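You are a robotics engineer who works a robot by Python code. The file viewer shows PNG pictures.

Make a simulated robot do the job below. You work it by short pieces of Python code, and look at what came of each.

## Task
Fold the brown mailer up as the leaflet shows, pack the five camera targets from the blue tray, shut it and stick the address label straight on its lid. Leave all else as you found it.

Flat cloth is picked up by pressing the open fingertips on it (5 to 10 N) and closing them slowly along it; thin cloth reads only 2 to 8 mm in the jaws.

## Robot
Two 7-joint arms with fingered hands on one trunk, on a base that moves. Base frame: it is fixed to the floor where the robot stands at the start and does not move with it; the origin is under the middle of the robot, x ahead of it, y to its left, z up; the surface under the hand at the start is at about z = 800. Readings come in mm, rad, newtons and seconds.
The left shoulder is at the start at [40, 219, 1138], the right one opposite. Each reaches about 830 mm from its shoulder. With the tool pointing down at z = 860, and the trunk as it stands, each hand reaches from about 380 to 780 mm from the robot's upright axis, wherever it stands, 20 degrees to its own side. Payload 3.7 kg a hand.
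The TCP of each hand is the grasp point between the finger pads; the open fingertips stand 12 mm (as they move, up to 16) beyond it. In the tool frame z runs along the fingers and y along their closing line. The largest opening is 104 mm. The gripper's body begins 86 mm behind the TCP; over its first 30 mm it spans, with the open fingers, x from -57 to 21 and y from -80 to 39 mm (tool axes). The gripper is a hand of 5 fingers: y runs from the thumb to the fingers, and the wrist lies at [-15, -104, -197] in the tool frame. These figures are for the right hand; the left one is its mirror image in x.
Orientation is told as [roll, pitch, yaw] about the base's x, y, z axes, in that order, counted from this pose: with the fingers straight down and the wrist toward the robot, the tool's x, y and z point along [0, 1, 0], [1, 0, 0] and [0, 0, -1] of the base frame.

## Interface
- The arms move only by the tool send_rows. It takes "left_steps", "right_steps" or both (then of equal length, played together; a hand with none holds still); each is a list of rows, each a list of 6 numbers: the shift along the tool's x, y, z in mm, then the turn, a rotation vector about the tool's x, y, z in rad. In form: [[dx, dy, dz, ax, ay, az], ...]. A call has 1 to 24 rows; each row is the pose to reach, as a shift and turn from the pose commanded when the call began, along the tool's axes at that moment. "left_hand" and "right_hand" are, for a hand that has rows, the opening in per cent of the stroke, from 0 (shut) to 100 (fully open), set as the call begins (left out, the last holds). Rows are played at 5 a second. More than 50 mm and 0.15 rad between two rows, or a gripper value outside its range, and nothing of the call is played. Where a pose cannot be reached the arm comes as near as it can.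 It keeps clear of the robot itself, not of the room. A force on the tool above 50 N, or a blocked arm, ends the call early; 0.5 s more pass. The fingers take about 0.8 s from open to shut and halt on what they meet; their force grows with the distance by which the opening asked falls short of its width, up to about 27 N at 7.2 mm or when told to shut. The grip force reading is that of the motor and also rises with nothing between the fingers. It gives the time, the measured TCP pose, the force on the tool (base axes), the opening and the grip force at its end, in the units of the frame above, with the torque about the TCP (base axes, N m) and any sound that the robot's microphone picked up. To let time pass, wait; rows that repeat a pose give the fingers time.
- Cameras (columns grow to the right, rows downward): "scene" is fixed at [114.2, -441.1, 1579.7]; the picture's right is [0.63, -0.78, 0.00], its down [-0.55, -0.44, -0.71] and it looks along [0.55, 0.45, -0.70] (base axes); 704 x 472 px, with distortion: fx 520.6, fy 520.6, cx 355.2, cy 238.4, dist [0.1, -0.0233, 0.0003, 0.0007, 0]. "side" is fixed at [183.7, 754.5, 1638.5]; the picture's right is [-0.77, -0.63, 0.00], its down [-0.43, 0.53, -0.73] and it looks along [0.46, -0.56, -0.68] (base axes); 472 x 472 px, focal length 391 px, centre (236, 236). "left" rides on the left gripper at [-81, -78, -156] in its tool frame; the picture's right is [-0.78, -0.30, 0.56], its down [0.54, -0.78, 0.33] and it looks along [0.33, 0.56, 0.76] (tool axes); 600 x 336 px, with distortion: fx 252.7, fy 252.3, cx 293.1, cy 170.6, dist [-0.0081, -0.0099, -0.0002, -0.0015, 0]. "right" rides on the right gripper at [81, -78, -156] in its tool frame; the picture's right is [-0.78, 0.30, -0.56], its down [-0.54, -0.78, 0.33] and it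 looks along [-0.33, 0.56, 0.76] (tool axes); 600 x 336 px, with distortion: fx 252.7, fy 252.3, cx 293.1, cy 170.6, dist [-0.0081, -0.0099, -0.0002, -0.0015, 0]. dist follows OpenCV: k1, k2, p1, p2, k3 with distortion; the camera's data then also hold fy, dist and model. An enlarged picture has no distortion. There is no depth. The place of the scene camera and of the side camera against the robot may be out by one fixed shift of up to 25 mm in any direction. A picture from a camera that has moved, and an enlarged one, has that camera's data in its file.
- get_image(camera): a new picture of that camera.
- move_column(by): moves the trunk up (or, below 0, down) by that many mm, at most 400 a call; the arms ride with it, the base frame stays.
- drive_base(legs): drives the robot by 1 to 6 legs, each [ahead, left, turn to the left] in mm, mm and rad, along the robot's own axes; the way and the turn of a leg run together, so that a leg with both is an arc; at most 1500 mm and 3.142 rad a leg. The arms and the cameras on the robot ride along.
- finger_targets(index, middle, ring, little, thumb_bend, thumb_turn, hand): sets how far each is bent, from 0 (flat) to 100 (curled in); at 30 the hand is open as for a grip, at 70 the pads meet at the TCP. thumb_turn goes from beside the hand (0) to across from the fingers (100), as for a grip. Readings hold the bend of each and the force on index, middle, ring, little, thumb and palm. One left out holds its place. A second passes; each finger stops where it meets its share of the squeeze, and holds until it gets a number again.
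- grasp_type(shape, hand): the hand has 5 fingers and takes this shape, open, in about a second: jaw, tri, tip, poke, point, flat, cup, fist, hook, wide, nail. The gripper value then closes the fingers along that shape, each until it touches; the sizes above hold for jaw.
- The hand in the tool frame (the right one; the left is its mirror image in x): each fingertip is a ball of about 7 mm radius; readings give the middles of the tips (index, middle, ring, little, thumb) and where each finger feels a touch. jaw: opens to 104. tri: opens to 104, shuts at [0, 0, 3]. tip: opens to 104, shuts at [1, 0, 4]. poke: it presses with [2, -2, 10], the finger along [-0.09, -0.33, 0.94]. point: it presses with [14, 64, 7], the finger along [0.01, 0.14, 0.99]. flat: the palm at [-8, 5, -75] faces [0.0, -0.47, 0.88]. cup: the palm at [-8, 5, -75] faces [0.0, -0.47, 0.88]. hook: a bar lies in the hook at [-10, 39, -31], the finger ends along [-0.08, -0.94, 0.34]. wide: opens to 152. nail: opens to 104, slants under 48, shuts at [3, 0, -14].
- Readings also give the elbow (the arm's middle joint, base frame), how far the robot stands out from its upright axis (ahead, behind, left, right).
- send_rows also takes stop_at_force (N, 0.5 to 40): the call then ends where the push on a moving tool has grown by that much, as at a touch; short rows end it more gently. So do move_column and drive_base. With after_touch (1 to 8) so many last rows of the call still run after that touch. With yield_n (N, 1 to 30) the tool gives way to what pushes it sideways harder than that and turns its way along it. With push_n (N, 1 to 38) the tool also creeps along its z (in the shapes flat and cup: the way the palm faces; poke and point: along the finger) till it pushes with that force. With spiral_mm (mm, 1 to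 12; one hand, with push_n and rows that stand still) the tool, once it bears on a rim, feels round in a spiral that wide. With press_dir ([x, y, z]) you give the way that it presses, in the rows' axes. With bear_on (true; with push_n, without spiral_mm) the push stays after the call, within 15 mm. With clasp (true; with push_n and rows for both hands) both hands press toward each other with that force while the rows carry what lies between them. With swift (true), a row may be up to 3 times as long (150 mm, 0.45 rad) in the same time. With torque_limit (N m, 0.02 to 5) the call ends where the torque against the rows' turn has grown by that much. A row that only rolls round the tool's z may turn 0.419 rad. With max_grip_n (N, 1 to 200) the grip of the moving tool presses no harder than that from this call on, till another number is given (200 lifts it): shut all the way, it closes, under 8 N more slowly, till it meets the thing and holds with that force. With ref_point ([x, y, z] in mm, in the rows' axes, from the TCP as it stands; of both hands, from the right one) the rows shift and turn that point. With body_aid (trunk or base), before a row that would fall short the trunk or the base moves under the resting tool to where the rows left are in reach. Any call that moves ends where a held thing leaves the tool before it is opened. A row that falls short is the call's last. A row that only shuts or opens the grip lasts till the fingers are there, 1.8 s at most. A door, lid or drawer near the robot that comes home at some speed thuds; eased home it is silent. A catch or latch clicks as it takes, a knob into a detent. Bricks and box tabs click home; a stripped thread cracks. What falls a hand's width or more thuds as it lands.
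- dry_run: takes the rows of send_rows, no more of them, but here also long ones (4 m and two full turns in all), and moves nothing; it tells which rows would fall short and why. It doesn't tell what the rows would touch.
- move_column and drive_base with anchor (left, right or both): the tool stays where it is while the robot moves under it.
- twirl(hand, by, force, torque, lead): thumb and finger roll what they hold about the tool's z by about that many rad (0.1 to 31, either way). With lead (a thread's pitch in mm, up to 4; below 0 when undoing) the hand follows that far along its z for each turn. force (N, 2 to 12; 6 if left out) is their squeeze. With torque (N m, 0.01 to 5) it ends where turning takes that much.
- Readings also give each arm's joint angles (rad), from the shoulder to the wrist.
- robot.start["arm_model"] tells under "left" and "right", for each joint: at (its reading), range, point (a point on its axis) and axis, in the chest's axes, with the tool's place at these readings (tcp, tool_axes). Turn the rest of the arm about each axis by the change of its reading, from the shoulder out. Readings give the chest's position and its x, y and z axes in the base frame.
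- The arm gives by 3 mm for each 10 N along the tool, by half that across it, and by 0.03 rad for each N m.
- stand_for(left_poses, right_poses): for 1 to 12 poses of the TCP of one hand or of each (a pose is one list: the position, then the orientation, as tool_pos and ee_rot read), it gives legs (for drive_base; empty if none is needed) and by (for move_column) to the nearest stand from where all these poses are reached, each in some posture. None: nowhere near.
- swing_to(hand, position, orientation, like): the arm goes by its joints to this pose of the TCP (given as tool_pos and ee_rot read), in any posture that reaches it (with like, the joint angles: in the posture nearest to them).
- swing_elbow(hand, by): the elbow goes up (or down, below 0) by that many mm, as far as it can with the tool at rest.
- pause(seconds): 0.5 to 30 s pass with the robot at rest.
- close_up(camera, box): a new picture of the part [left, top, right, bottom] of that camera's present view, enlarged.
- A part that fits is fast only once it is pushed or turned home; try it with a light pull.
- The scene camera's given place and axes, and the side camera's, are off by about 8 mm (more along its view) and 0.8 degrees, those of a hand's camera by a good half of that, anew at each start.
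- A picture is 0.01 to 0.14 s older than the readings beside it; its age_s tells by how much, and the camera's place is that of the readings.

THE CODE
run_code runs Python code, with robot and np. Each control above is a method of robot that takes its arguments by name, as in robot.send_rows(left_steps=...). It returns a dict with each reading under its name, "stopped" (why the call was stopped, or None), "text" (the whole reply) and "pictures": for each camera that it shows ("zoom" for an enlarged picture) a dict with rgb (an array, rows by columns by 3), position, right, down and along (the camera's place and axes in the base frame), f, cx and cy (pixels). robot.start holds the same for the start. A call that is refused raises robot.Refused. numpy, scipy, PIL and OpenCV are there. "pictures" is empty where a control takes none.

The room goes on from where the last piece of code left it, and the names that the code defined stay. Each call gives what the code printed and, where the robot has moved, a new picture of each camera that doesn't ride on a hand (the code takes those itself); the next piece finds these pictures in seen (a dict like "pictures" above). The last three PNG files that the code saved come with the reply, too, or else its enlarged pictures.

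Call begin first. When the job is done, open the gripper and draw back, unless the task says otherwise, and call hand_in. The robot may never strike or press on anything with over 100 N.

Request:
begin()

```text
The code runs in /workdir/runs/start0.
time_s: 0.0
left_tool_pos: [527.9, 111.3, 1018.1]
left_ee_rot: [-0.001, 0.003, 0.001]
left_wrist_force: [-0.3, 0.4, 0.2]
left_wrist_torque: [0.01, 0.01, 0.01]
left_grip_width: 103.7
left_grasp_force: 0.1
left_shape: jaw
left_bend: [30.0, 30.0, 30.0, 30.0, 30.0, 97.0]
left_finger forces: [0.0, 0.0, 0.1, 0.0, 0.0, 0.1]
left_fingertips: [[-5.9, 58.0, 3.1], [11.3, 59.2, 4.2], [27.4, 59.6, 0.0], [43.2, 57.4, -18.9], [0.2, -58.7, 2.7]]
left_joint angles: [1.576, 0.623, -1.319, 1.847, 1.042, -1.571, 1.159]
left_elbow: [305.3, 389.6, 1145.2]
right_tool_pos: [406.6, -329.1, 1016.2]
right_ee_rot: [0.001, 0.003, 0.001]
right_wrist_force: [0.1, -0.3, 0.4]
right_wrist_torque: [-0.02, -0.01, -0.04]
right_grip_width: 103.3
right_grasp_force: 0.0
right_shape: jaw
right_bend: [30.0, 30.0, 30.0, 30.0, 30.0, 97.0]
right_finger forces: [0.1, 0.0, 0.0, 0.0, 0.0, 0.0]
right_fingertips: [[6.2, 58.6, 2.8], [-11.3, 59.0, 4.1], [-28.4, 59.4, 0.4], [-42.4, 57.2, -19.6], [0.5, -59.9, 1.8]]
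right_joint angles: [0.75, 1.349, -0.356, 2.255, -1.899, 1.524, -2.398]
right_elbow: [107.4, -527.8, 1096.2]
trunk travel left (down, up): [-375.0, 96.0]
robot x, y, heading: [2.4, -1.9, 0.001]
stands out: [604.0, 359.0, 456.0, 602.0]
chest position: [1.9, -1.9, 1136.8]
chest axes: [[1.0, 0.0, -0.0016], [0.0, 1.0, 0.001], [0.0016, -0.001, 1.0]]
at 0 s; pictures: scene, side
```

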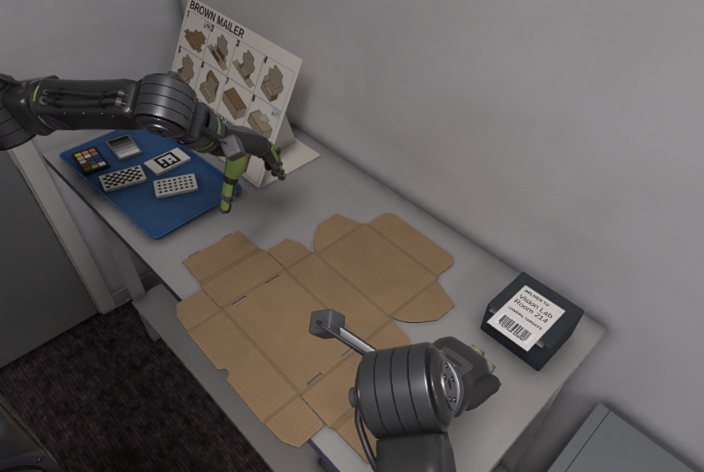

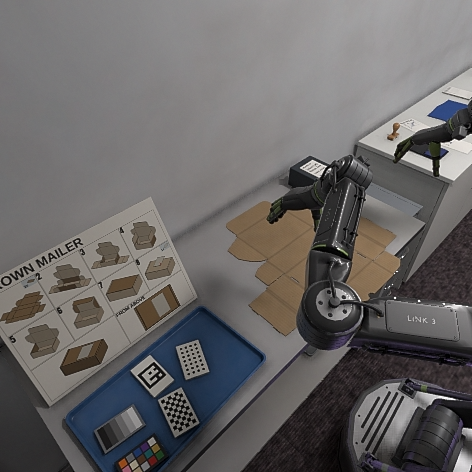

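```python
from PIL import Image
import numpy as np, cv2
def save(p,name):
    Image.fromarray(np.asarray(p['rgb']).astype(np.uint8)).save(name)
r=robot.close_up(camera='side',box=[0,190,200,410]); save(r['pictures']['zoom'],'a.png')
print({k:(v if k!='rgb' else v.shape) for k,v in r['pictures']['zoom'].items()})
r=robot.close_up(camera='scene',box=[160,0,320,150]); save(r['pictures']['zoom'],'b.png')
r=robot.close_up(camera='scene',box=[160,190,480,472]); save(r['pictures']['zoom'],'c.png')
print(robot.start.keys())
print(robot.start['arm_model'])
```

```text
{'position': array([ 183.7,  754.5, 1638.5]), 'right': array([-0.773 , -0.6344,  0.    ]), 'down': array([-0.4342,  0.5291, -0.729 ]), 'along': array([ 0.4625, -0.5635, -0.6845]), 'f': 839.7, 'cx': 506.3, 'cy': 98.7, 'age_s': 0.117, 'rgb': (472, 472, 3)}
dict_keys(['stopped', 'text', 'time_s', 'left_tool_pos', 'left_ee_rot', 'left_wrist_force', 'left_wrist_torque', 'left_grip_width', 'left_grasp_force', 'left_shape', 'left_bend', 'left_finger forces', 'left_fingertips', 'left_joint angles', 'left_elbow', 'right_tool_pos', 'right_ee_rot', 'right_wrist_force', 'right_wrist_torque', 'right_grip_width', 'right_grasp_force', 'right_shape', 'right_bend', 'right_finger forces', 'right_fingertips', 'right_joint angles', 'right_elbow', 'trunk travel left (down, up)', 'robot x, y, heading', 'stands out', 'chest position', 'chest axes', 'pictures', 'arm_model'])
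{'left': {'at': [1.57551, 0.62361, -1.31895, 1.84708, 1.04161, -1.5701, 1.15855], 'range': [[-1.15192, 2.96706], [-0.40143, 2.56563], [-2.56563, 2.56563], [0.03491, 2.51327], [-2.86234, 2.86234], [-2.00713, 2.00713], [-3.00197, 3.00197]], 'point': [[38.1, 151.8, 0.5], [38.1, 220.3, 0.4], [115.4, 275.9, 0.9], [306.9, 389.8, 6.9], [355.7, 311.0, 31.1], [419.6, 128.7, 79.5], [452.8, 128.7, 35.6]], 'axis': [[0.0, -1.0, 0.001], [-0.0063, 0.001, 1.0], [-0.8118, -0.584, -0.0045], [0.1516, -0.2033, -0.9673], [-0.3211, 0.9154, -0.2427], [-0.7304, -0.4025, -0.5518], [-0.603, 0.0007, 0.7977]], 'slides': [False, False, False, False, False, False, False], 'tcp': [524.4, 113.5, -117.6], 'tool_axes': [[-0.0012, 1.0, -0.0017], [1.0, 0.0012, 0.0015], [0.0015, -0.0017, -1.0]]}, 'right': {'at': [0.75067, 1.34879, -0.35587, 2.25462, -1.89857, 1.5228, -2.39861], 'range': [[-1.15192, 2.96706], [-0.40143, 2.56563], [-2.56563, 2.56563], [0.03491, 2.51327], [-2.86234, 2.86234], [-2.00713, 2.00713], [-3.00197, 3.00197]], 'point': [[38.1, -149.5, 0.8], [38.1, -218.0, 0.9], [52.5, -310.8, -14.3], [104.2, -525.9, -42.0], [175.8, -476.7, -1.5], [298.3, -342.1, 79.1], [331.5, -342.1, 35.3]], 'axis': [[0.0, -1.0, 0.001], [-0.7301, -0.0007, -0.6833], [0.1505, -0.9756, -0.1598], [-0.3705, -0.2055, 0.9058], [0.6154, 0.6761, 0.4051], [-0.5393, 0.736, -0.4091], [0.6036, -0.0009, -0.7973]], 'slides': [False, False, False, False, False, False, False], 'tcp': [403.2, -327.3, -117.9], 'tool_axes': [[0.0, 1.0, -0.0011], [1.0, 0.0, 0.0022], [0.0022, -0.0011, -1.0]]}}
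at 0 s; pictures: a.png, b.png, c.png
```

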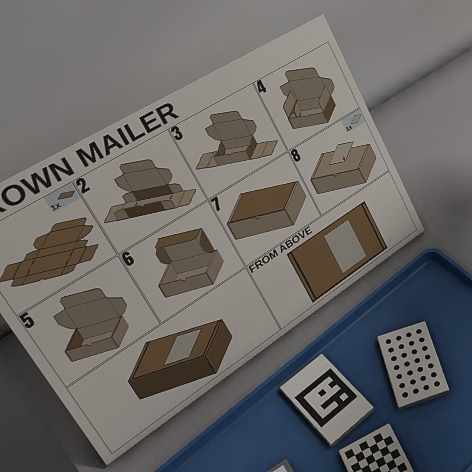

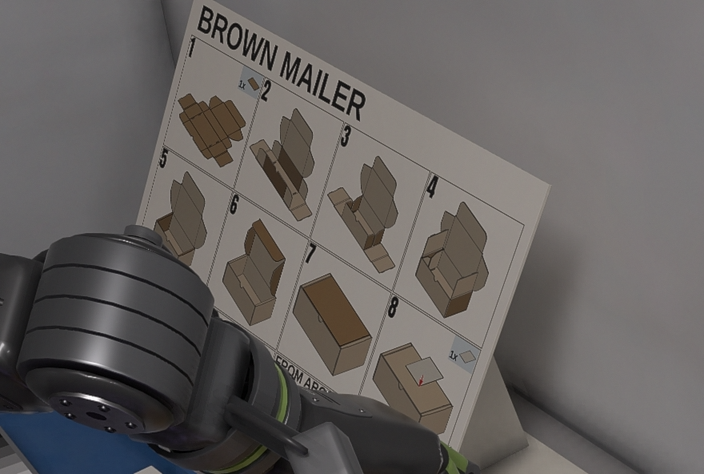

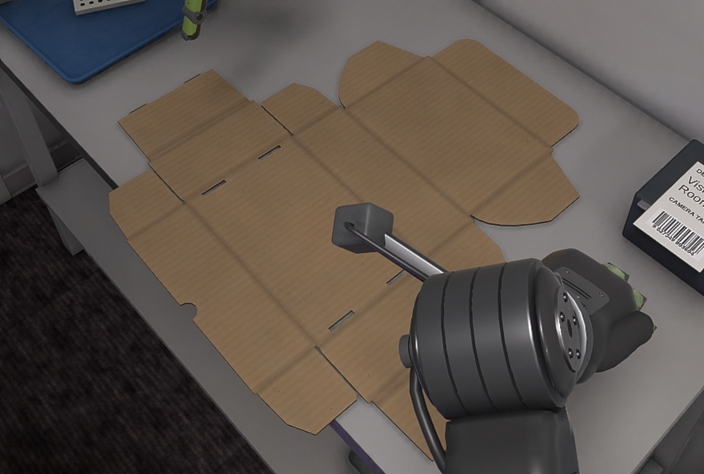

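```python
def cu(cam,box,name=None):
    r=robot.close_up(camera=cam,box=box); p=r['pictures']['zoom']
    if name: save(p,name)
    return p
def mosaic(ps,name,cols=2):
    ims=[np.asarray(p['rgb']).astype(np.uint8) for p in ps]
    h=max(i.shape[0] for i in ims); w=max(i.shape[1] for i in ims)
    rows=(len(ims)+cols-1)//cols
    M=np.zeros((rows*h,cols*w,3),np.uint8)
    for k,i in enumerate(ims):
        M[(k//cols)*h:(k//cols)*h+i.shape[0],(k%cols)*w:(k%cols)*w+i.shape[1]]=i
    Image.fromarray(M).save(name)
ps=[cu('side',b) for b in [[0,265,70,335],[30,245,100,315],[72,228,142,298],[110,210,180,280]]]
mosaic(ps,'a.png')
ps=[cu('side',b) for b in [[10,305,80,375],[55,280,125,350],[90,255,160,325],[125,235,195,305]]]
mosaic(ps,'b.png')
ps=[cu('side',b) for b in [[45,320,125,400],[115,270,195,350]]]
mosaic(ps,'c.png')
```

```text
at 0 s; pictures: a.png, b.png, c.png
```

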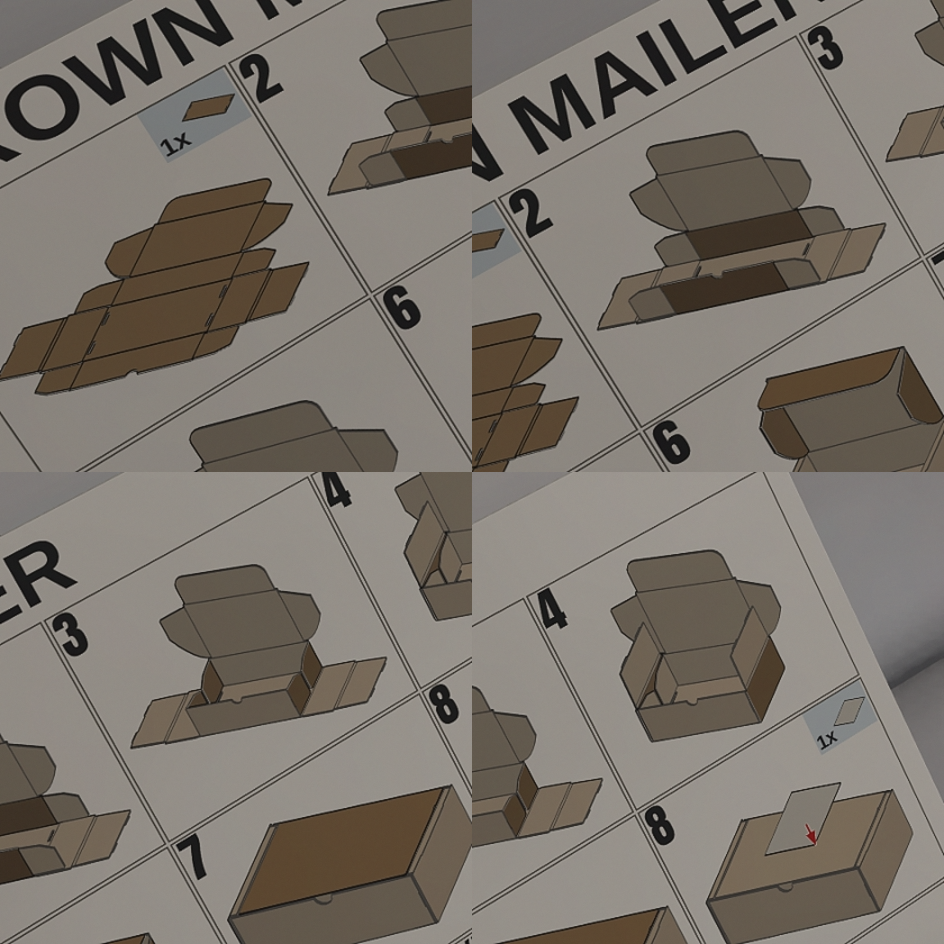

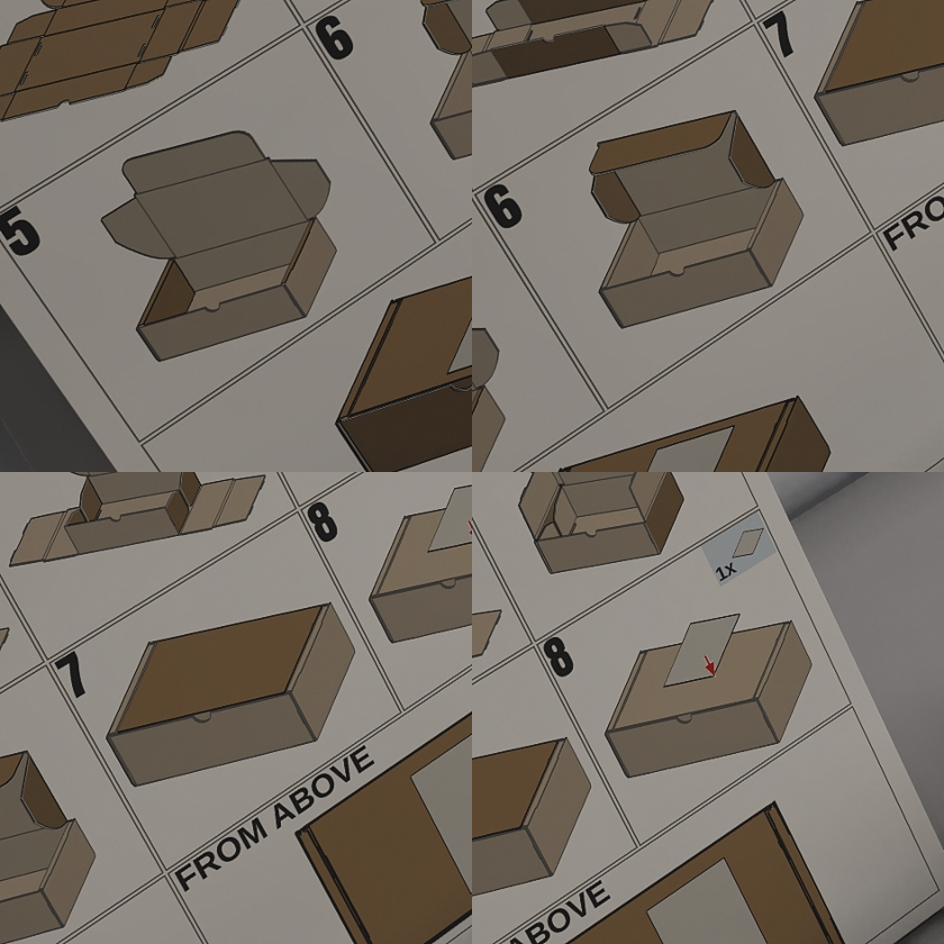

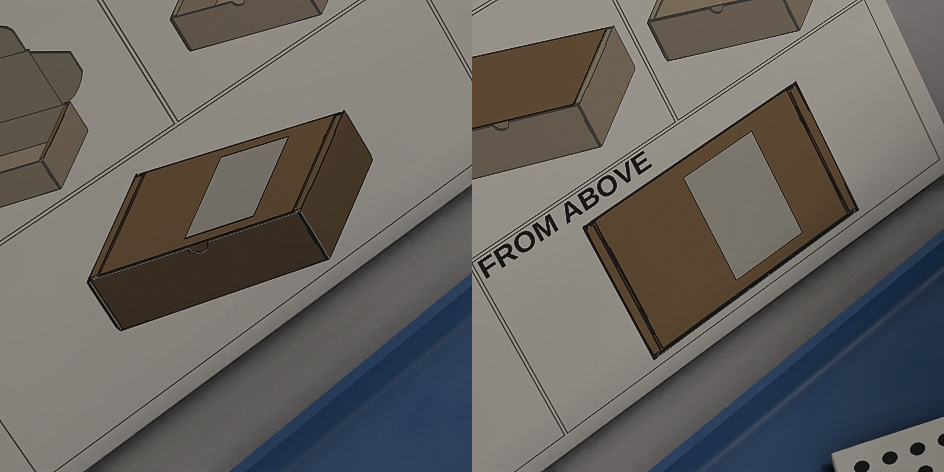

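```python
from scipy.spatial.transform import Rotation as Rot
import time
R0=np.array([[0,1,0],[1,0,0],[0,0,-1.]]).T
def rpy2R(e): return Rot.from_euler('xyz',e).as_matrix()@R0
def R2rpy(R): return Rot.from_matrix(R@R0.T).as_euler('xyz')
def img(cam,name=None):
    r=robot.get_image(camera=cam); p=r['pictures'][cam]
    if name: save(p,name)
    return p
pl=img('left','a.png'); pr=img('right','b.png')
print({k:v for k,v in pl.items() if k!='rgb'})
print({k:v for k,v in pr.items() if k!='rgb'})
ps=img('scene'); print({k:v for k,v in ps.items() if k!='rgb'})
```

```text
{'position': array([ 451.1,   28. , 1173.4]), 'right': array([-0.294 , -0.777 , -0.5567]), 'down': array([-0.7775,  0.5332, -0.3334]), 'along': array([ 0.5559,  0.3348, -0.7609]), 'f': 252.7, 'cx': 293.1, 'cy': 170.6, 'fy': 252.3, 'dist': array([-0.0081, -0.0099, -0.0002, -0.0015,  0.    ]), 'model': 'radial', 'age_s': 0.023}
{'position': array([ 329.6, -248.3, 1171.9]), 'right': array([ 0.2973, -0.7759,  0.5564]), 'down': array([-0.7772, -0.5351, -0.3311]), 'along': array([ 0.5547, -0.334 , -0.7621]), 'f': 252.7, 'cx': 293.1, 'cy': 170.6, 'fy': 252.3, 'dist': array([-0.0081, -0.0099, -0.0002, -0.0015,  0.    ]), 'model': 'radial', 'age_s': 0.038}
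{'position': array([ 114.2, -441.1, 1579.7]), 'right': array([ 0.6299, -0.7767,  0.    ]), 'down': array([-0.5468, -0.4435, -0.7101]), 'along': array([ 0.5516,  0.4473, -0.7041]), 'f': 520.6, 'cx': 355.2, 'cy': 238.4, 'fy': 520.6, 'dist': array([ 0.1   , -0.0233,  0.0003,  0.0007,  0.    ]), 'model': 'radial', 'age_s': 0.102}
at 0 s; pictures: a.png, b.png
```

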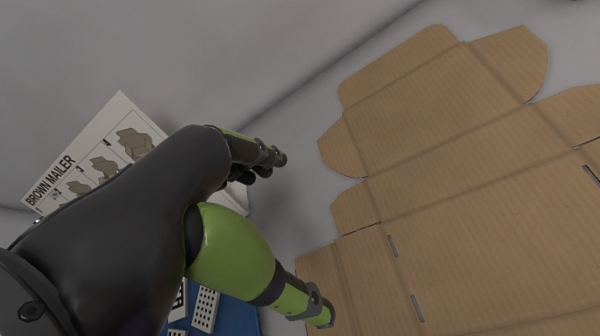

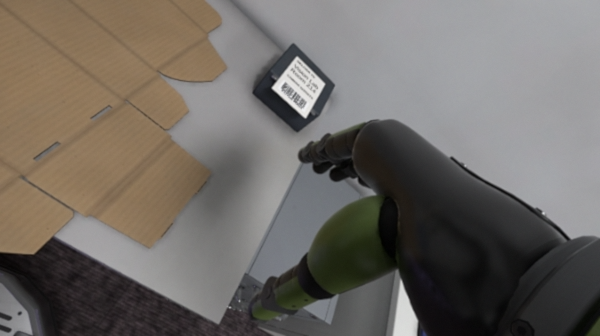

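```python
def proj(p,P):
    P=np.asarray(P,float); d=P-np.asarray(p['position'])
    x=d@np.asarray(p['right']); y=d@np.asarray(p['down']); z=d@np.asarray(p['along'])
    z=np.where(z<1e-3,1e-3,z)
    x=x/z; y=y/z
    if 'dist' in p and p['dist'] is not None:
        k1,k2,p1,p2,k3=p['dist']; r2=np.minimum(x*x+y*y,4)
        f=1+k1*r2+k2*r2*r2+k3*r2**3
        x,y=x*f+2*p1*x*y+p2*(r2+2*x*x), y*f+p1*(r2+2*y*y)+2*p2*x*y
    return np.stack([p['cx']+p['f']*x,p['cy']+p.get('fy',p['f'])*y],-1)
def ray(p,u,v):
    x=(u-p['cx'])/p['f']; y=(v-p['cy'])/p.get('fy',p['f'])
    if 'dist' in p and p['dist'] is not None:
        K=np.array([[p['f'],0,p['cx']],[0,p.get('fy',p['f']),p['cy']],[0,0,1]])
        x,y=cv2.undistortPoints(np.array([[[u,v]]],float),K,np.asarray(p['dist'],float))[0,0]
    d=x*np.asarray(p['right'])+y*np.asarray(p['down'])+np.asarray(p['along'])
    return np.asarray(p['position'],float),d/np.linalg.norm(d)
def onz(p,u,v,z):
    o,d=ray(p,u,v); return o+d*(z-o[2])/d[2]
def tri(obs):
    A=np.zeros((3,3)); b=np.zeros(3); rs=[]
    for p,u,v in obs:
        o,d=ray(p,u,v); M=np.eye(3)-np.outer(d,d); A+=M; b+=M@o; rs.append((o,M))
    X=np.linalg.solve(A,b); return X,[float(np.linalg.norm(M@(X-o))) for o,M in rs]
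def ortho(p,z=802,xr=(300,900),yr=(-450,250),s=1.5,name=None,grid=50):
    # picture: up = +x, left = +y
    H=int((xr[1]-xr[0])*s); W=int((yr[1]-yr[0])*s)
    X=xr[1]-(np.arange(H)+.5)/s; Y=yr[1]-(np.arange(W)+.5)/s
    XX,YY=np.meshgrid(X,Y,indexing='ij')
    uv=proj(p,np.stack([XX,YY,np.full_like(XX,z)],-1)).astype(np.float32)
    im=cv2.remap(np.asarray(p['rgb']).astype(np.uint8),uv[...,0],uv[...,1],cv2.INTER_CUBIC)
    im=np.ascontiguousarray(im)
    if grid:
        for x in range(int(np.ceil(xr[0]/grid)*grid),int(xr[1])+1,grid):
            for y in range(int(np.ceil(yr[0]/grid)*grid),int(yr[1])+1,grid):
                c=(int((yr[1]-y)*s),int((xr[1]-x)*s)); cv2.drawMarker(im,c,(0,255,255),cv2.MARKER_CROSS,5,1)
            cv2.putText(im,str(x),(2,int((xr[1]-x)*s)+4),0,0.4,(255,255,0),1)
        for y in range(int(np.ceil(yr[0]/grid)*grid),int(yr[1])+1,grid):
            cv2.putText(im,str(y),(int((yr[1]-y)*s)-12,12),0,0.4,(255,255,0),1)
    if name: Image.fromarray(im).save(name)
    return im
ortho(ps,name='a.png');ortho(pl,name='b.png');ortho(pr,name='c.png');
```

```text
at 0 s; pictures: a.png, b.png, c.png
```

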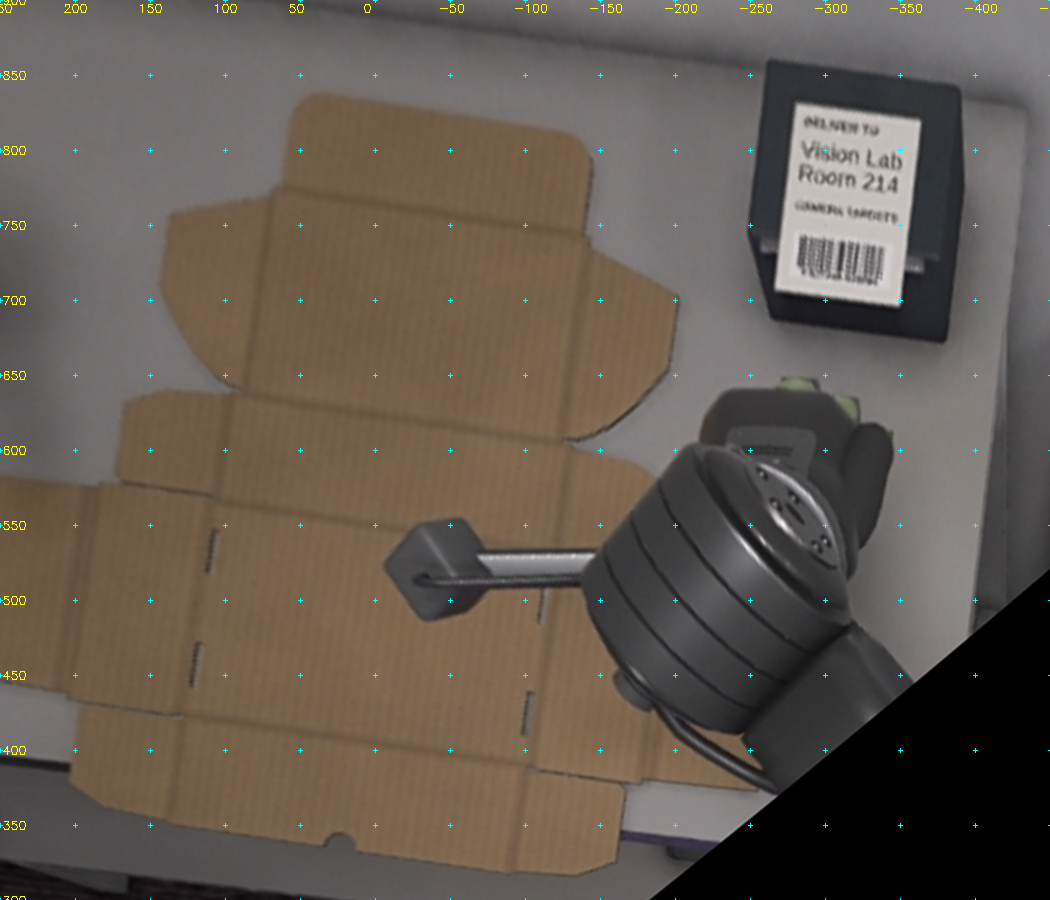

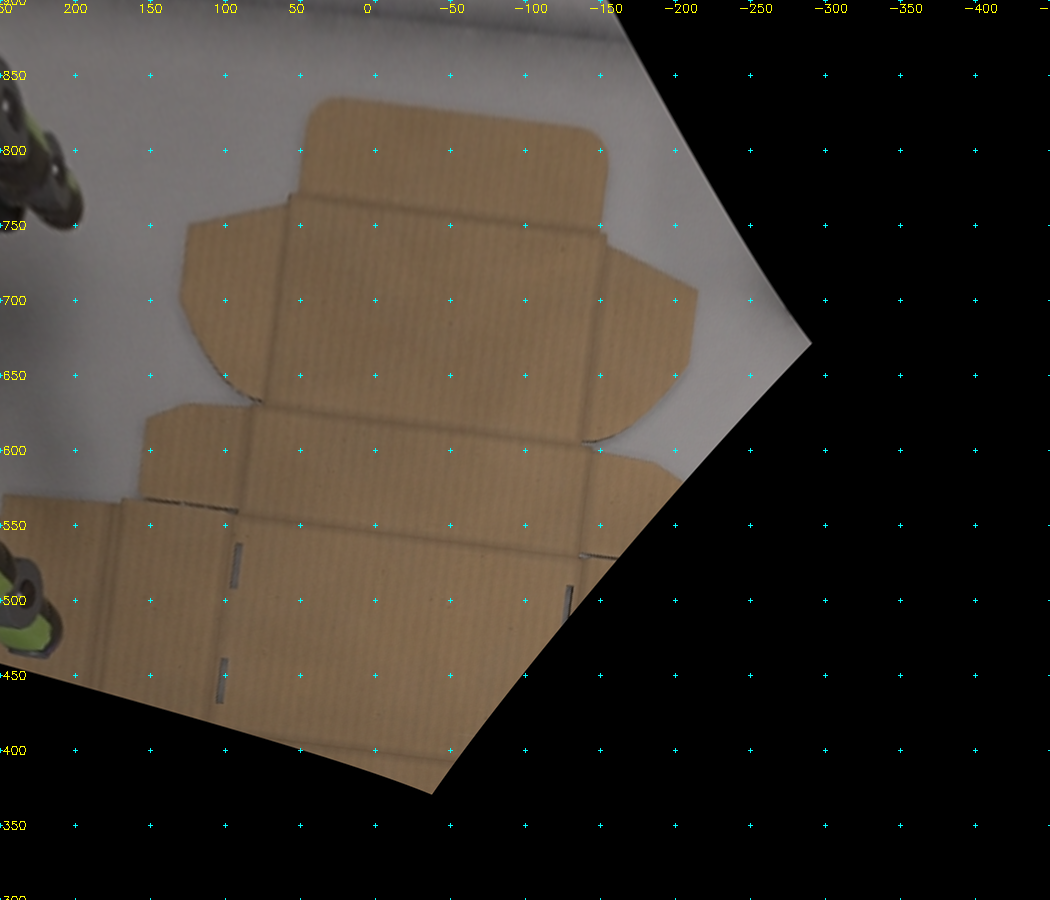

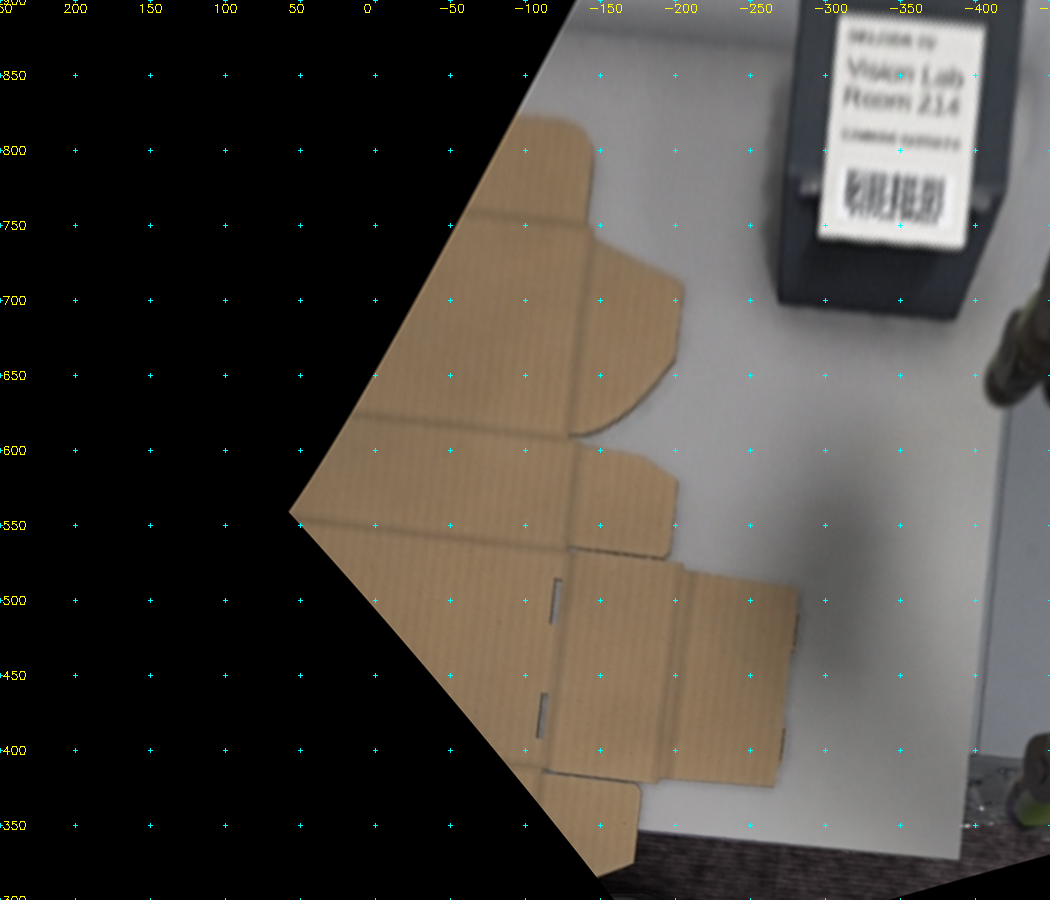

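```python
from scipy.spatial.transform import Slerp
S=dict(robot.start)
def upd(r):
    for k,v in r.items():
        if k!='pictures': S[k]=v
    return r
def pose(h): return np.array(S[h+'_tool_pos'],float), rpy2R(S[h+'_ee_rot'])
def st(h=None,tips=False):
    for k in ([h] if h else ['left','right']):
        print(k,'pos',np.round(S[k+'_tool_pos'],1),'rpy',np.round(S[k+'_ee_rot'],3),'F',np.round(S[k+'_wrist_force'],1),'w',S[k+'_grip_width'],'ff',S[k+'_finger forces'], S[k+'_shape'])
        if tips: print('   tips',np.round(tipsW(k),1).tolist())
def tipsW(h):
    p,R=pose(h); return p+np.array(S[h+'_fingertips'])@R.T
def interp(p0,Ra,p1,Rb,n):
    rv=Rot.from_matrix(Ra.T@Rb).as_rotvec()
    return [(p0+(p1-p0)*t, Ra@Rot.from_rotvec(rv*t).as_matrix()) for t in np.arange(1,n+1)/n]
def nsteps(p0,Ra,p1,Rb,step,astep):
    a=np.linalg.norm(Rot.from_matrix(Ra.T@Rb).as_rotvec())
    return max(1,int(np.ceil(np.linalg.norm(p1-p0)/step-1e-6)),int(np.ceil(a/astep-1e-6)))
def torows(base,poses):
    p0,Ra=base
    return [list(map(float,np.r_[Ra.T@(p-p0),Rot.from_matrix(Ra.T@R).as_rotvec()])) for p,R in poses]
def notes(r):
    t=r['text']; out=[]
    for l in t.split('\n'):
        if not l.split(':')[0].startswith(('time_s','left_','right_','trunk travel','robot x','stands out','chest','at ')): out.append(l)
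        elif 'touch' in l.split(':')[0] and VERB: out.append(l)
    return ' | '.join(o for o in out if o.strip())
VERB=False
def play(L=None,Rr=None,**kw):
    n=len(L) if L else len(Rr); r=None
    base={h:pose(h) for h in ['left','right']}
    for i in range(0,n,24):
        a=dict(kw)
        if L: a['left_steps']=torows(base['left'],L[i:i+24])
        if Rr: a['right_steps']=torows(base['right'],Rr[i:i+24])
        r=upd(robot.send_rows(**a))
        nt=notes(r)
        if nt: print('  >>',nt)
        if r['stopped']: 
            print('  STOPPED',r['stopped']); break
        base={h:pose(h) for h in ['left','right']}
    return r
def mkpath(start,wps,step=30,astep=0.12):
    out=[]; p0,Ra=start
    for p,R in wps:
        p=p0 if p is None else np.array(p,float); R=Ra if R is None else R
        out+=interp(p0,Ra,p,R,nsteps(p0,Ra,p,R,step,astep)); p0,Ra=p,R
    return out
def go(h,p=None,R=None,step=30,astep=0.12,grip=None,**kw):
    return goes(h,[(p,R)],step,astep,grip,**kw)
def goes(h,wps,step=30,astep=0.12,grip=None,**kw):
    P=mkpath(pose(h),wps,step,astep)
    if grip is not None: kw[h+'_hand']=grip
    return play(L=P,**kw) if h=='left' else play(Rr=P,**kw)
def dry(h,wps,step=45,astep=0.14,start=None):
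    rows=torows(pose(h),[(np.array(p,float),R) for p,R in wps])
    r=robot.dry_run(**{h+'_steps':rows}); return r['text'] if isinstance(r,dict) else r
r=robot.get_image(camera='left'); print(r.keys()); print(r['text'])
print(dry('right',[([400,-100,810],R0)]))
print(dry('right',[([340,-100,780],R0)]))
ps=[cu('right',b) for b in [[100,150,230,260],[130,0,260,130]]]+[cu('left',b) for b in [[300,10,480,180],[440,10,600,180]]]
mosaic(ps,'a.png')
```

```text
dict_keys(['stopped', 'text', 'taken', 'pictures'])
taken
every row is in reach
right fingertips at the last pose, as now bent (base frame): [[458.0, -94.0, 809.0], [459.0, -111.0, 808.0], [459.0, -128.0, 812.0], [457.0, -143.0, 831.0], [341.0, -99.0, 810.0]]
every row is in reach
right fingertips at the last pose, as now bent (base frame): [[398.0, -94.0, 779.0], [399.0, -111.0, 778.0], [399.0, -128.0, 782.0], [397.0, -143.0, 801.0], [281.0, -99.0, 779.0]]
at 0 s; pictures: scene, side, a.png
```

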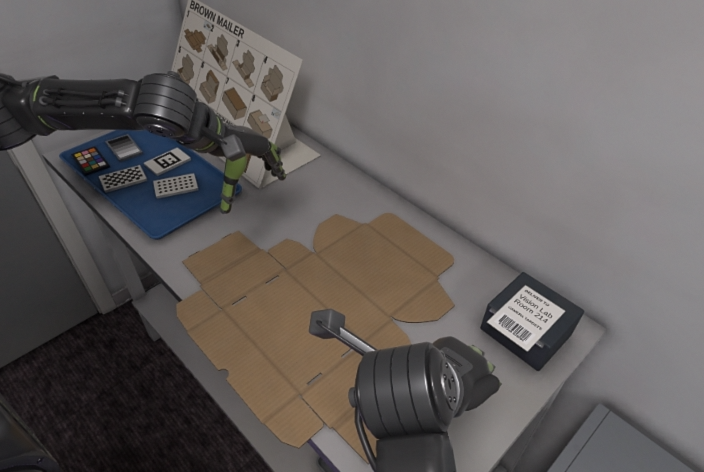

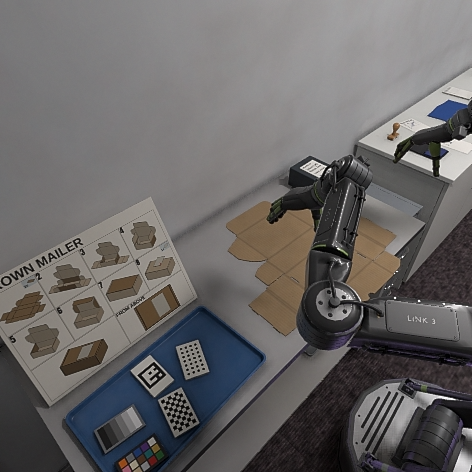

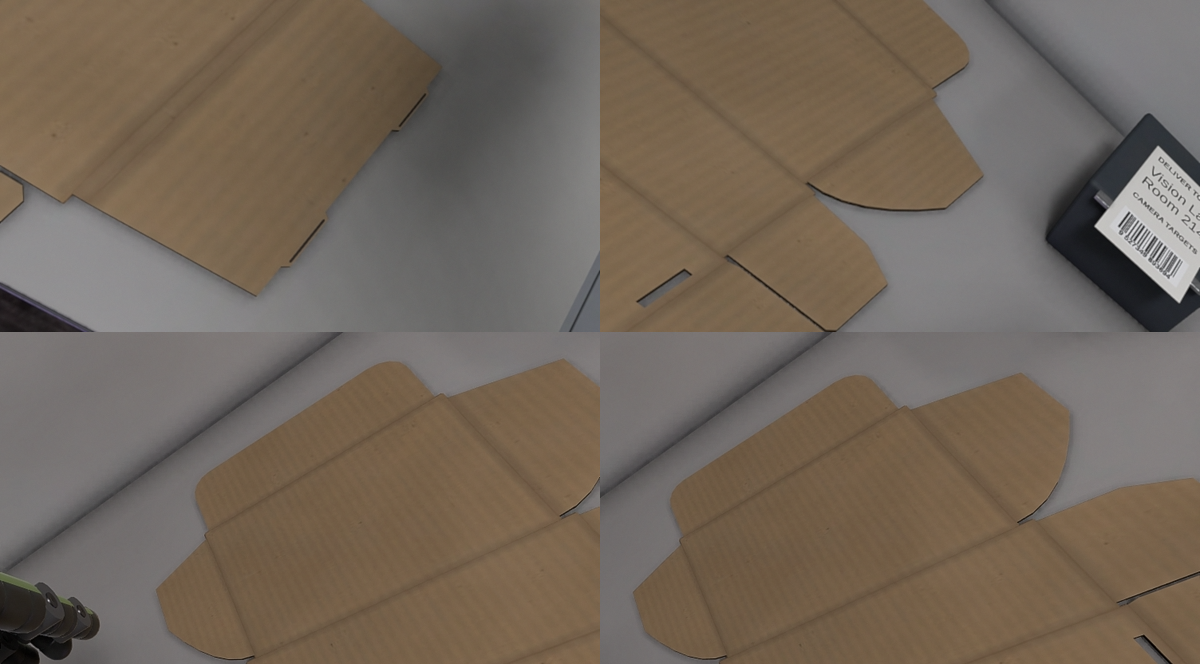

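```python
CAL={'left':[],'right':[],'scene':[],'side':[]}
def grab(h):
    p=img(h); p=dict(p); p['tool']=pose(h); return p
# park left to the left-rear, while the right looks
go('left',[470,260,1080],rpy2R([0,0,0]))
posesR=[([480,-200,1020],[0,0,0]),([520,-130,1000],[0.3,0.2,0]),([500,-120,1000],[0,0.3,0.6]),([520,-150,980],[0.3,-0.2,0.9]),([450,-60,1020],[-0.1,0.2,0.3]),([480,-220,960],[0.35,0.0,0.5]),([560,-100,960],[0.2,0.3,-0.3])]
for p,e in posesR:
    r=go('right',p,rpy2R(e),step=40,astep=0.14); upd(robot.pause(seconds=0.5)); CAL['right'].append(grab('right')); st('right')
mosaic(CAL['right'],'a.png',cols=3)
```

```text
>> left joints allow a turn about the tool's z of: [2.967, -2.618]
  >> right joints allow a turn about the tool's z of: [5.411, -0.698]
right pos [ 480.7 -200.9 1020.8] rpy [-0.001  0.003  0.001] F [ 0.   0.4 -0.6] w 103.8 ff [0.1, 0.0, 0.1, 0.0, 0.0, 0.0] jaw
  >> right joints allow a turn about the tool's z of: [2.269, -0.698]
right pos [ 520.2 -129.7 1001. ] rpy [ 0.298  0.197 -0.003] F [-1.2  0.   0.1] w 103.8 ff [0.0, 0.0, 0.0, 0.0, 0.0, 0.1] jaw
  >> right joints allow a turn about the tool's z of: [2.443, -0.175]
right pos [ 498.7 -117.7 1000.2] rpy [-0.001  0.296  0.598] F [-0.3  1.   0.2] w 103.8 ff [0.1, 0.1, 0.0, 0.0, 0.0, 0.1] jaw
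  >> right hand out of reach, approached as far as the arm can: row 3 (row 3: joint 7 at its end (1 is at the shoulder); short by 4.0 mm and 0.052 rad) | right joints allow a turn about the tool's z of: [3.142, 0.0]
right pos [ 508.9 -134.1  991.1] rpy [0.174 0.056 0.774] F [-0.2  0.1  0.5] w 103.8 ff [0.0, 0.0, 0.0, 0.0, 0.0, 0.1] jaw
  >> right joints allow a turn about the tool's z of: [2.269, -0.698]
right pos [ 448.5  -61.8 1019.5] rpy [-0.101  0.197  0.296] F [-0.3 -0.3  0.1] w 103.8 ff [0.0, 0.0, 0.0, 0.0, 0.0, 0.1] jaw
  >> right joints allow a turn about the tool's z of: [6.283, 0.0]
right pos [ 481.9 -218.9  959.7] rpy [0.352 0.001 0.502] F [-0.5 -0.2  0. ] w 103.8 ff [0.0, 0.0, 0.1, 0.0, 0.1, 0.0] jaw
  >> right joints allow a turn about the tool's z of: [1.396, -0.873]
right pos [ 559.8 -100.9  958.5] rpy [ 0.201  0.299 -0.298] F [ 0.7 -1.1  0.8] w 103.8 ff [0.0, 0.0, 0.0, 0.0, 0.0, 0.1] jaw
at 17 s; pictures: scene, side, a.png
```

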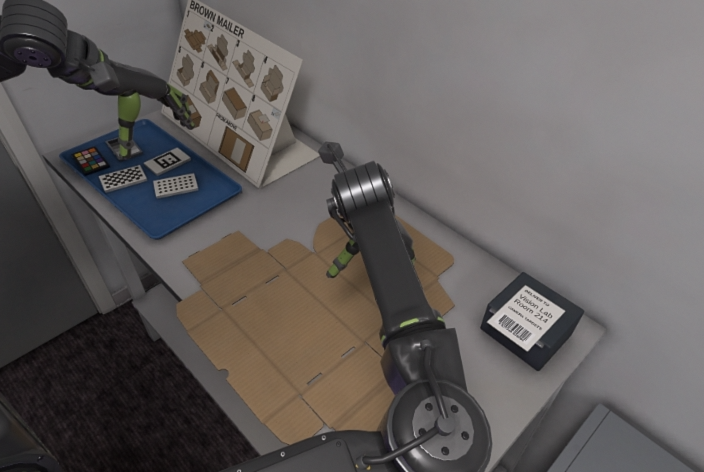

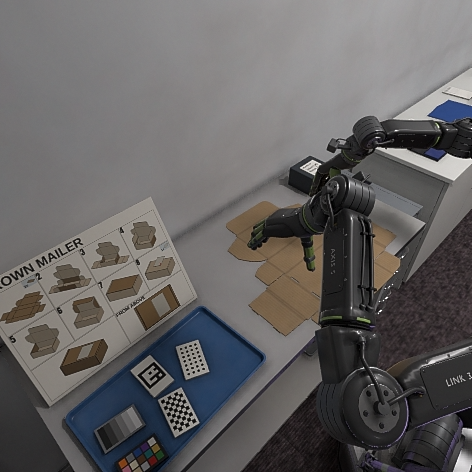

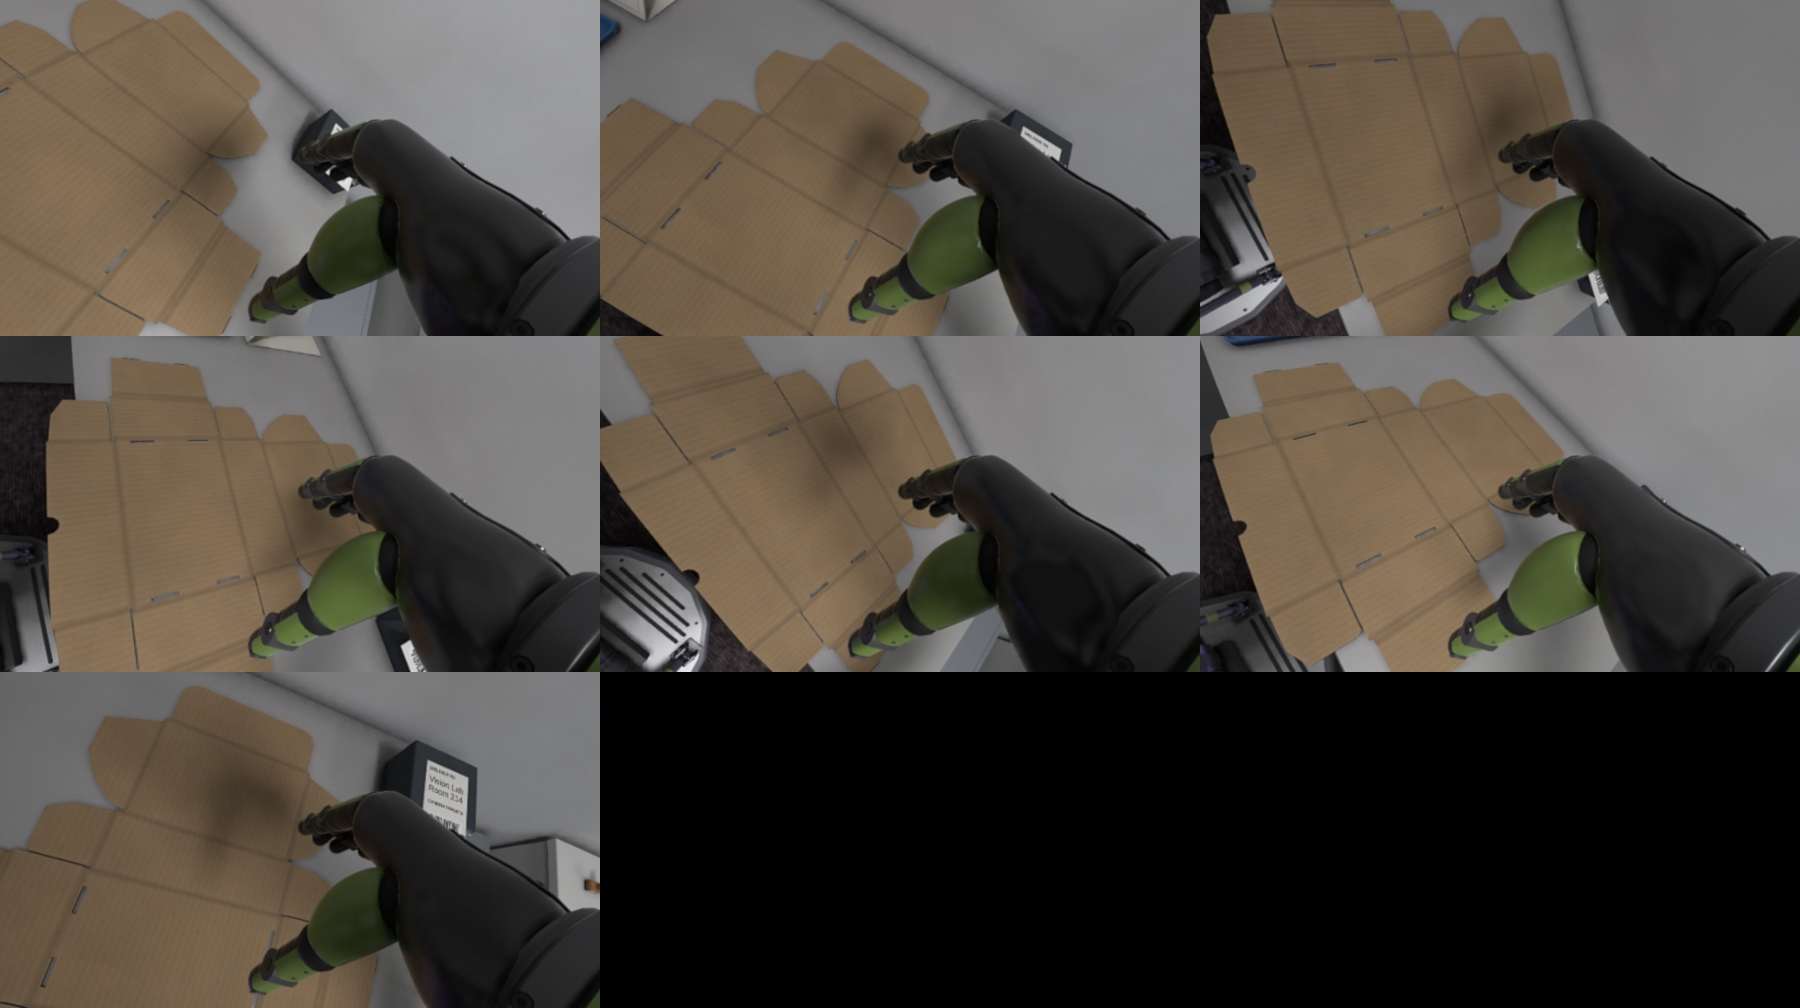

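```python
def notes(r):
    t=r['text']; out=[]
    for l in t.split('\n'):
        k=l.split(':')[0]
        if 'joints allow a turn' in l: continue
        if not k.startswith(('time_s','left_','right_','trunk travel','robot x','stands out','chest','at ')): out.append(l)
        elif 'touch' in k and VERB: out.append(l)
    return ' | '.join(o for o in out if o.strip())
go('right',[400,-380,1060],rpy2R([0,0,0]),step=40,astep=0.14)
posesL=[([520,130,1020],[0,0,0]),([520,100,1000],[-0.3,0.2,0]),([500,100,1000],[0,0.3,-0.6]),([520,110,980],[-0.3,-0.2,-0.9]),([450,40,1020],[0.1,0.2,-0.3]),([500,180,970],[-0.35,0.0,-0.5]),([560,60,960],[-0.2,0.3,0.3])]
for p,e in posesL:
    r=go('left',p,rpy2R(e),step=40,astep=0.14); upd(robot.pause(seconds=0.5)); CAL['left'].append(grab('left')); st('left')
go('left',[400,330,1100],rpy2R([0,0,0.3]),step=40,astep=0.14)
CAL['scene'].append(img('scene')); CAL['side'].append(img('side'))
print(S['left_joint angles'],S['right_joint angles'])
```

```text
left pos [ 518.6  128.9 1018.5] rpy [0.001 0.001 0.   ] F [0.7 0.8 0.1] w 104.0 ff [0.0, 0.2, 0.0, 0.0, 0.1, 0.0] jaw
left pos [520.5 101.9 999.9] rpy [-0.301  0.196  0.004] F [ 0.3 -1.  -0.4] w 104.0 ff [0.1, 0.0, 0.0, 0.1, 0.0, 0.0] jaw
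left pos [ 501.4   99.9 1000.3] rpy [ 0.005  0.3   -0.603] F [-0.1 -0.3 -0.1] w 104.0 ff [0.1, 0.0, 0.1, 0.0, 0.1, 0.0] jaw
left pos [518.8 110.8 980.6] rpy [-0.305 -0.202 -0.9  ] F [-0.1 -0.3  0.1] w 104.0 ff [0.0, 0.0, 0.1, 0.1, 0.0, 0.0] jaw
left pos [ 449.6   36.9 1019.6] rpy [ 0.101  0.203 -0.298] F [-1.3 -0.1  0.1] w 104.0 ff [0.1, 0.0, 0.0, 0.0, 0.0, 0.0] jaw
left pos [501.  180.6 970.6] rpy [-0.35  -0.002 -0.497] F [-0.6 -0.2  0.2] w 104.0 ff [0.1, 0.1, 0.1, 0.1, 0.1, 0.1] jaw
left pos [559.4  60.5 958.6] rpy [-0.199  0.298  0.297] F [-0.1 -0.4  0.2] w 104.0 ff [0.0, 0.0, 0.1, 0.1, 0.1, 0.0] jaw
[1.632, 1.3, -1.019, 2.196, 1.337, -1.789, 1.07] [1.574, 1.562, -1.136, 2.129, -1.686, 1.395, -2.564]
at 38 s; pictures: scene, side
```

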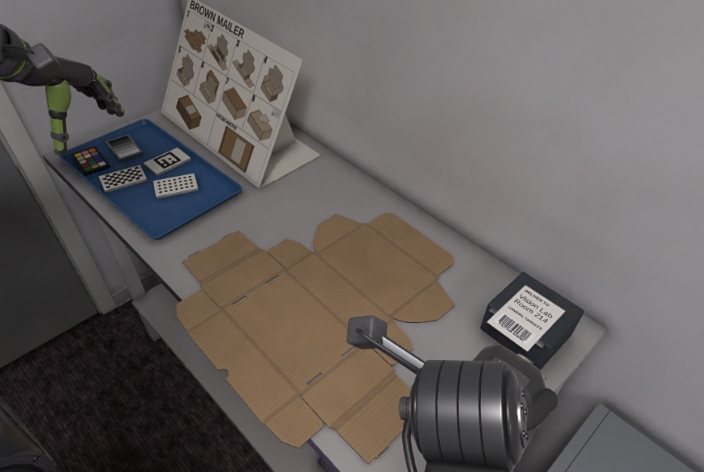

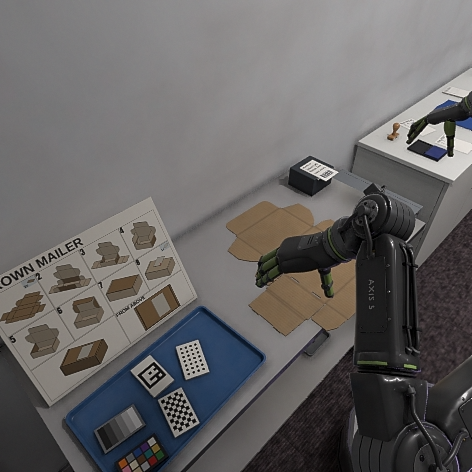

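```python
from scipy.optimize import least_squares
XR=(290,880);YR=(-320,320);SC=2.0
def w2o(x,y): return ((YR[1]-y)*SC-.5,(XR[1]-x)*SC-.5)
def o2w(c,r): return (XR[1]-(r+.5)/SC,YR[1]-(c+.5)/SC)
def brown(im):
    im=im.astype(np.float32); b=(im[...,0]-im[...,2])/(im.sum(-1)+30); return b
def handmask(h,p):
    m=np.full(p['rgb'].shape[:2],255,np.uint8)
    if h=='right': cv2.fillPoly(m,[np.array([[235,336],[235,290],[300,240],[285,150],[370,108],[420,115],[600,215],[600,336]])],0)
    if h=='left': cv2.fillPoly(m,[np.array([[350,336],[350,290],[285,240],[300,150],[215,108],[165,115],[0,215],[0,336]])],0)
    if h=='scene': cv2.fillPoly(m,[np.array([[340,310],[395,305],[430,350],[570,340],[570,472],[395,472],[390,385],[340,350]])],0)
    if h=='side': cv2.fillPoly(m,[np.array([[250,250],[350,205],[380,180],[430,200],[430,400],[350,400],[350,270],[340,305],[315,305],[310,275],[255,295]])],0)
    return m
def orthoB(h,p):
    im=ortho(p,802,XR,YR,SC,grid=0); q=dict(p); q['rgb']=np.dstack([handmask(h,p)]*3)
    m=ortho(q,802,XR,YR,SC,grid=0)[...,0]>250
    return brown(im),m,im
refB,refM,refI=orthoB('scene',CAL['scene'][0])
g=cv2.GaussianBlur(np.clip(refB,0,0.15),(0,0),2)
pts=cv2.goodFeaturesToTrack(g,45,0.03,30,mask=cv2.erode(refM.astype(np.uint8),np.ones((61,61),np.uint8)),blockSize=15)[:,0]
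obs=[]
W=26;SR=60
for h in ['scene','side','left','right']:
    for vi,p in enumerate(CAL[h]):
        B,M,_=orthoB(h,p); B=np.clip(B,0,np.percentile(B[M],80)*0.9); n=0; cand=[]
        for j,(c,r) in enumerate(pts.astype(int)):
            if min(c,r)<W+SR or r+W+SR>=B.shape[0] or c+W+SR>=B.shape[1]: 
                pass
            T=np.clip(refB,0,0.15)[max(r-W,0):r+W+1,max(c-W,0):c+W+1]
            if T.shape!=(2*W+1,2*W+1): continue
            r0=max(r-W-SR,0);c0=max(c-W-SR,0)
            A=B[r0:r+W+SR+1,c0:c+W+SR+1]
            res=cv2.matchTemplate(A,T,cv2.TM_CCOEFF_NORMED); _,mx,_,(a,b)=cv2.minMaxLoc(res)
            if mx<0.85 or a==0 or b==0 or a==res.shape[1]-1 or b==res.shape[0]-1: continue
            da=0.5*(res[b,a-1]-res[b,a+1])/(res[b,a-1]-2*res[b,a]+res[b,a+1]); db=0.5*(res[b-1,a]-res[b+1,a])/(res[b-1,a]-2*res[b,a]+res[b+1,a])
            cc=c0+a+W+da; rr=r0+b+W+db
            if not M[int(rr)-W:int(rr)+W,int(cc)-W:int(cc)+W].all(): continue
            x,y=o2w(cc,rr); cand.append((j,proj(p,[x,y,802]),cc-c,rr-r))
        if cand:
            d=np.array([[k[2],k[3]] for k in cand]); med=np.median(d,0)
            for k in cand:
                if np.hypot(k[2]-med[0],k[3]-med[1])<16: obs.append((h,vi,k[0],k[1])); n+=1
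        print(h,vi,n,end='; ')
def corr(p,c):
    q=dict(p); A=np.stack([p['right'],p['down'],p['along']],1).astype(float)
    q['position']=np.asarray(p['position'],float)+A@c[:3]; A2=A@Rot.from_rotvec(c[3:]).as_matrix()
    q['right'],q['down'],q['along']=A2[:,0],A2[:,1],A2[:,2]; return q
names=['scene','side','left','right']
P0=np.array([o2w(c,r) for c,r in pts.astype(int)])
def resid(x):
    C={h:x[6*i:6*i+6] for i,h in enumerate(names)}; z=x[24]; P=x[25:].reshape(-1,2); out=[]
    cc={(h,vi):corr(p,C[h]) for h in names for vi,p in enumerate(CAL[h])}
    for h,vi,j,uv in obs: out+=list(proj(cc[h,vi],[*P[j],z])-uv)
    for h in names:
        s=(15,0.014) if h in('scene','side') else (4,0.008)
        out+=list(C[h][:3]/s[0]*.5)+list(C[h][3:]/s[1]*.5)
    out+=list(((P-P0)/200).ravel())
    return np.array(out)
sol=least_squares(resid,np.r_[np.zeros(24),802,P0.ravel()],loss='soft_l1',f_scale=0.7,x_scale='jac')
CC={h:sol.x[6*i:6*i+6] for i,h in enumerate(names)}
print(); print({h:np.round(CC[h],4) for h in names},sol.x[24]); rr=resid(sol.x)[:2*len(obs)]; print('rms',np.sqrt(np.mean(rr**2)),np.median(abs(rr)),len(obs))
```

```text
scene 0 38; side 0 6; left 0 10; left 1 6; left 2 12; left 3 10; left 4 15; left 5 12; left 6 6; right 0 7; right 1 13; right 2 19; right 3 20; right 4 16; right 5 23; right 6 9; 
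{'scene': array([-4.44680e+00, -1.06401e+01, -3.18560e+00, -1.55000e-02,
        9.10000e-03, -2.64000e-02]), 'side': array([-6.4694e+00, -8.4559e+00, -2.7755e+00,  4.3000e-03, -3.5000e-03,
        3.1000e-03]), 'left': array([-7.7980e-01, -3.9634e+00,  6.7113e+00, -2.6000e-03,  3.6000e-03,
        5.0000e-04]), 'right': array([-1.6352e+00, -4.5879e+00,  4.2147e+00, -1.3000e-02,  6.2000e-03,
       -8.0000e-04])} 802.3194957063898
rms 0.5886014376305511 0.24670370638757788 222
at 38 s; pictures: none, as the robot has not moved
```

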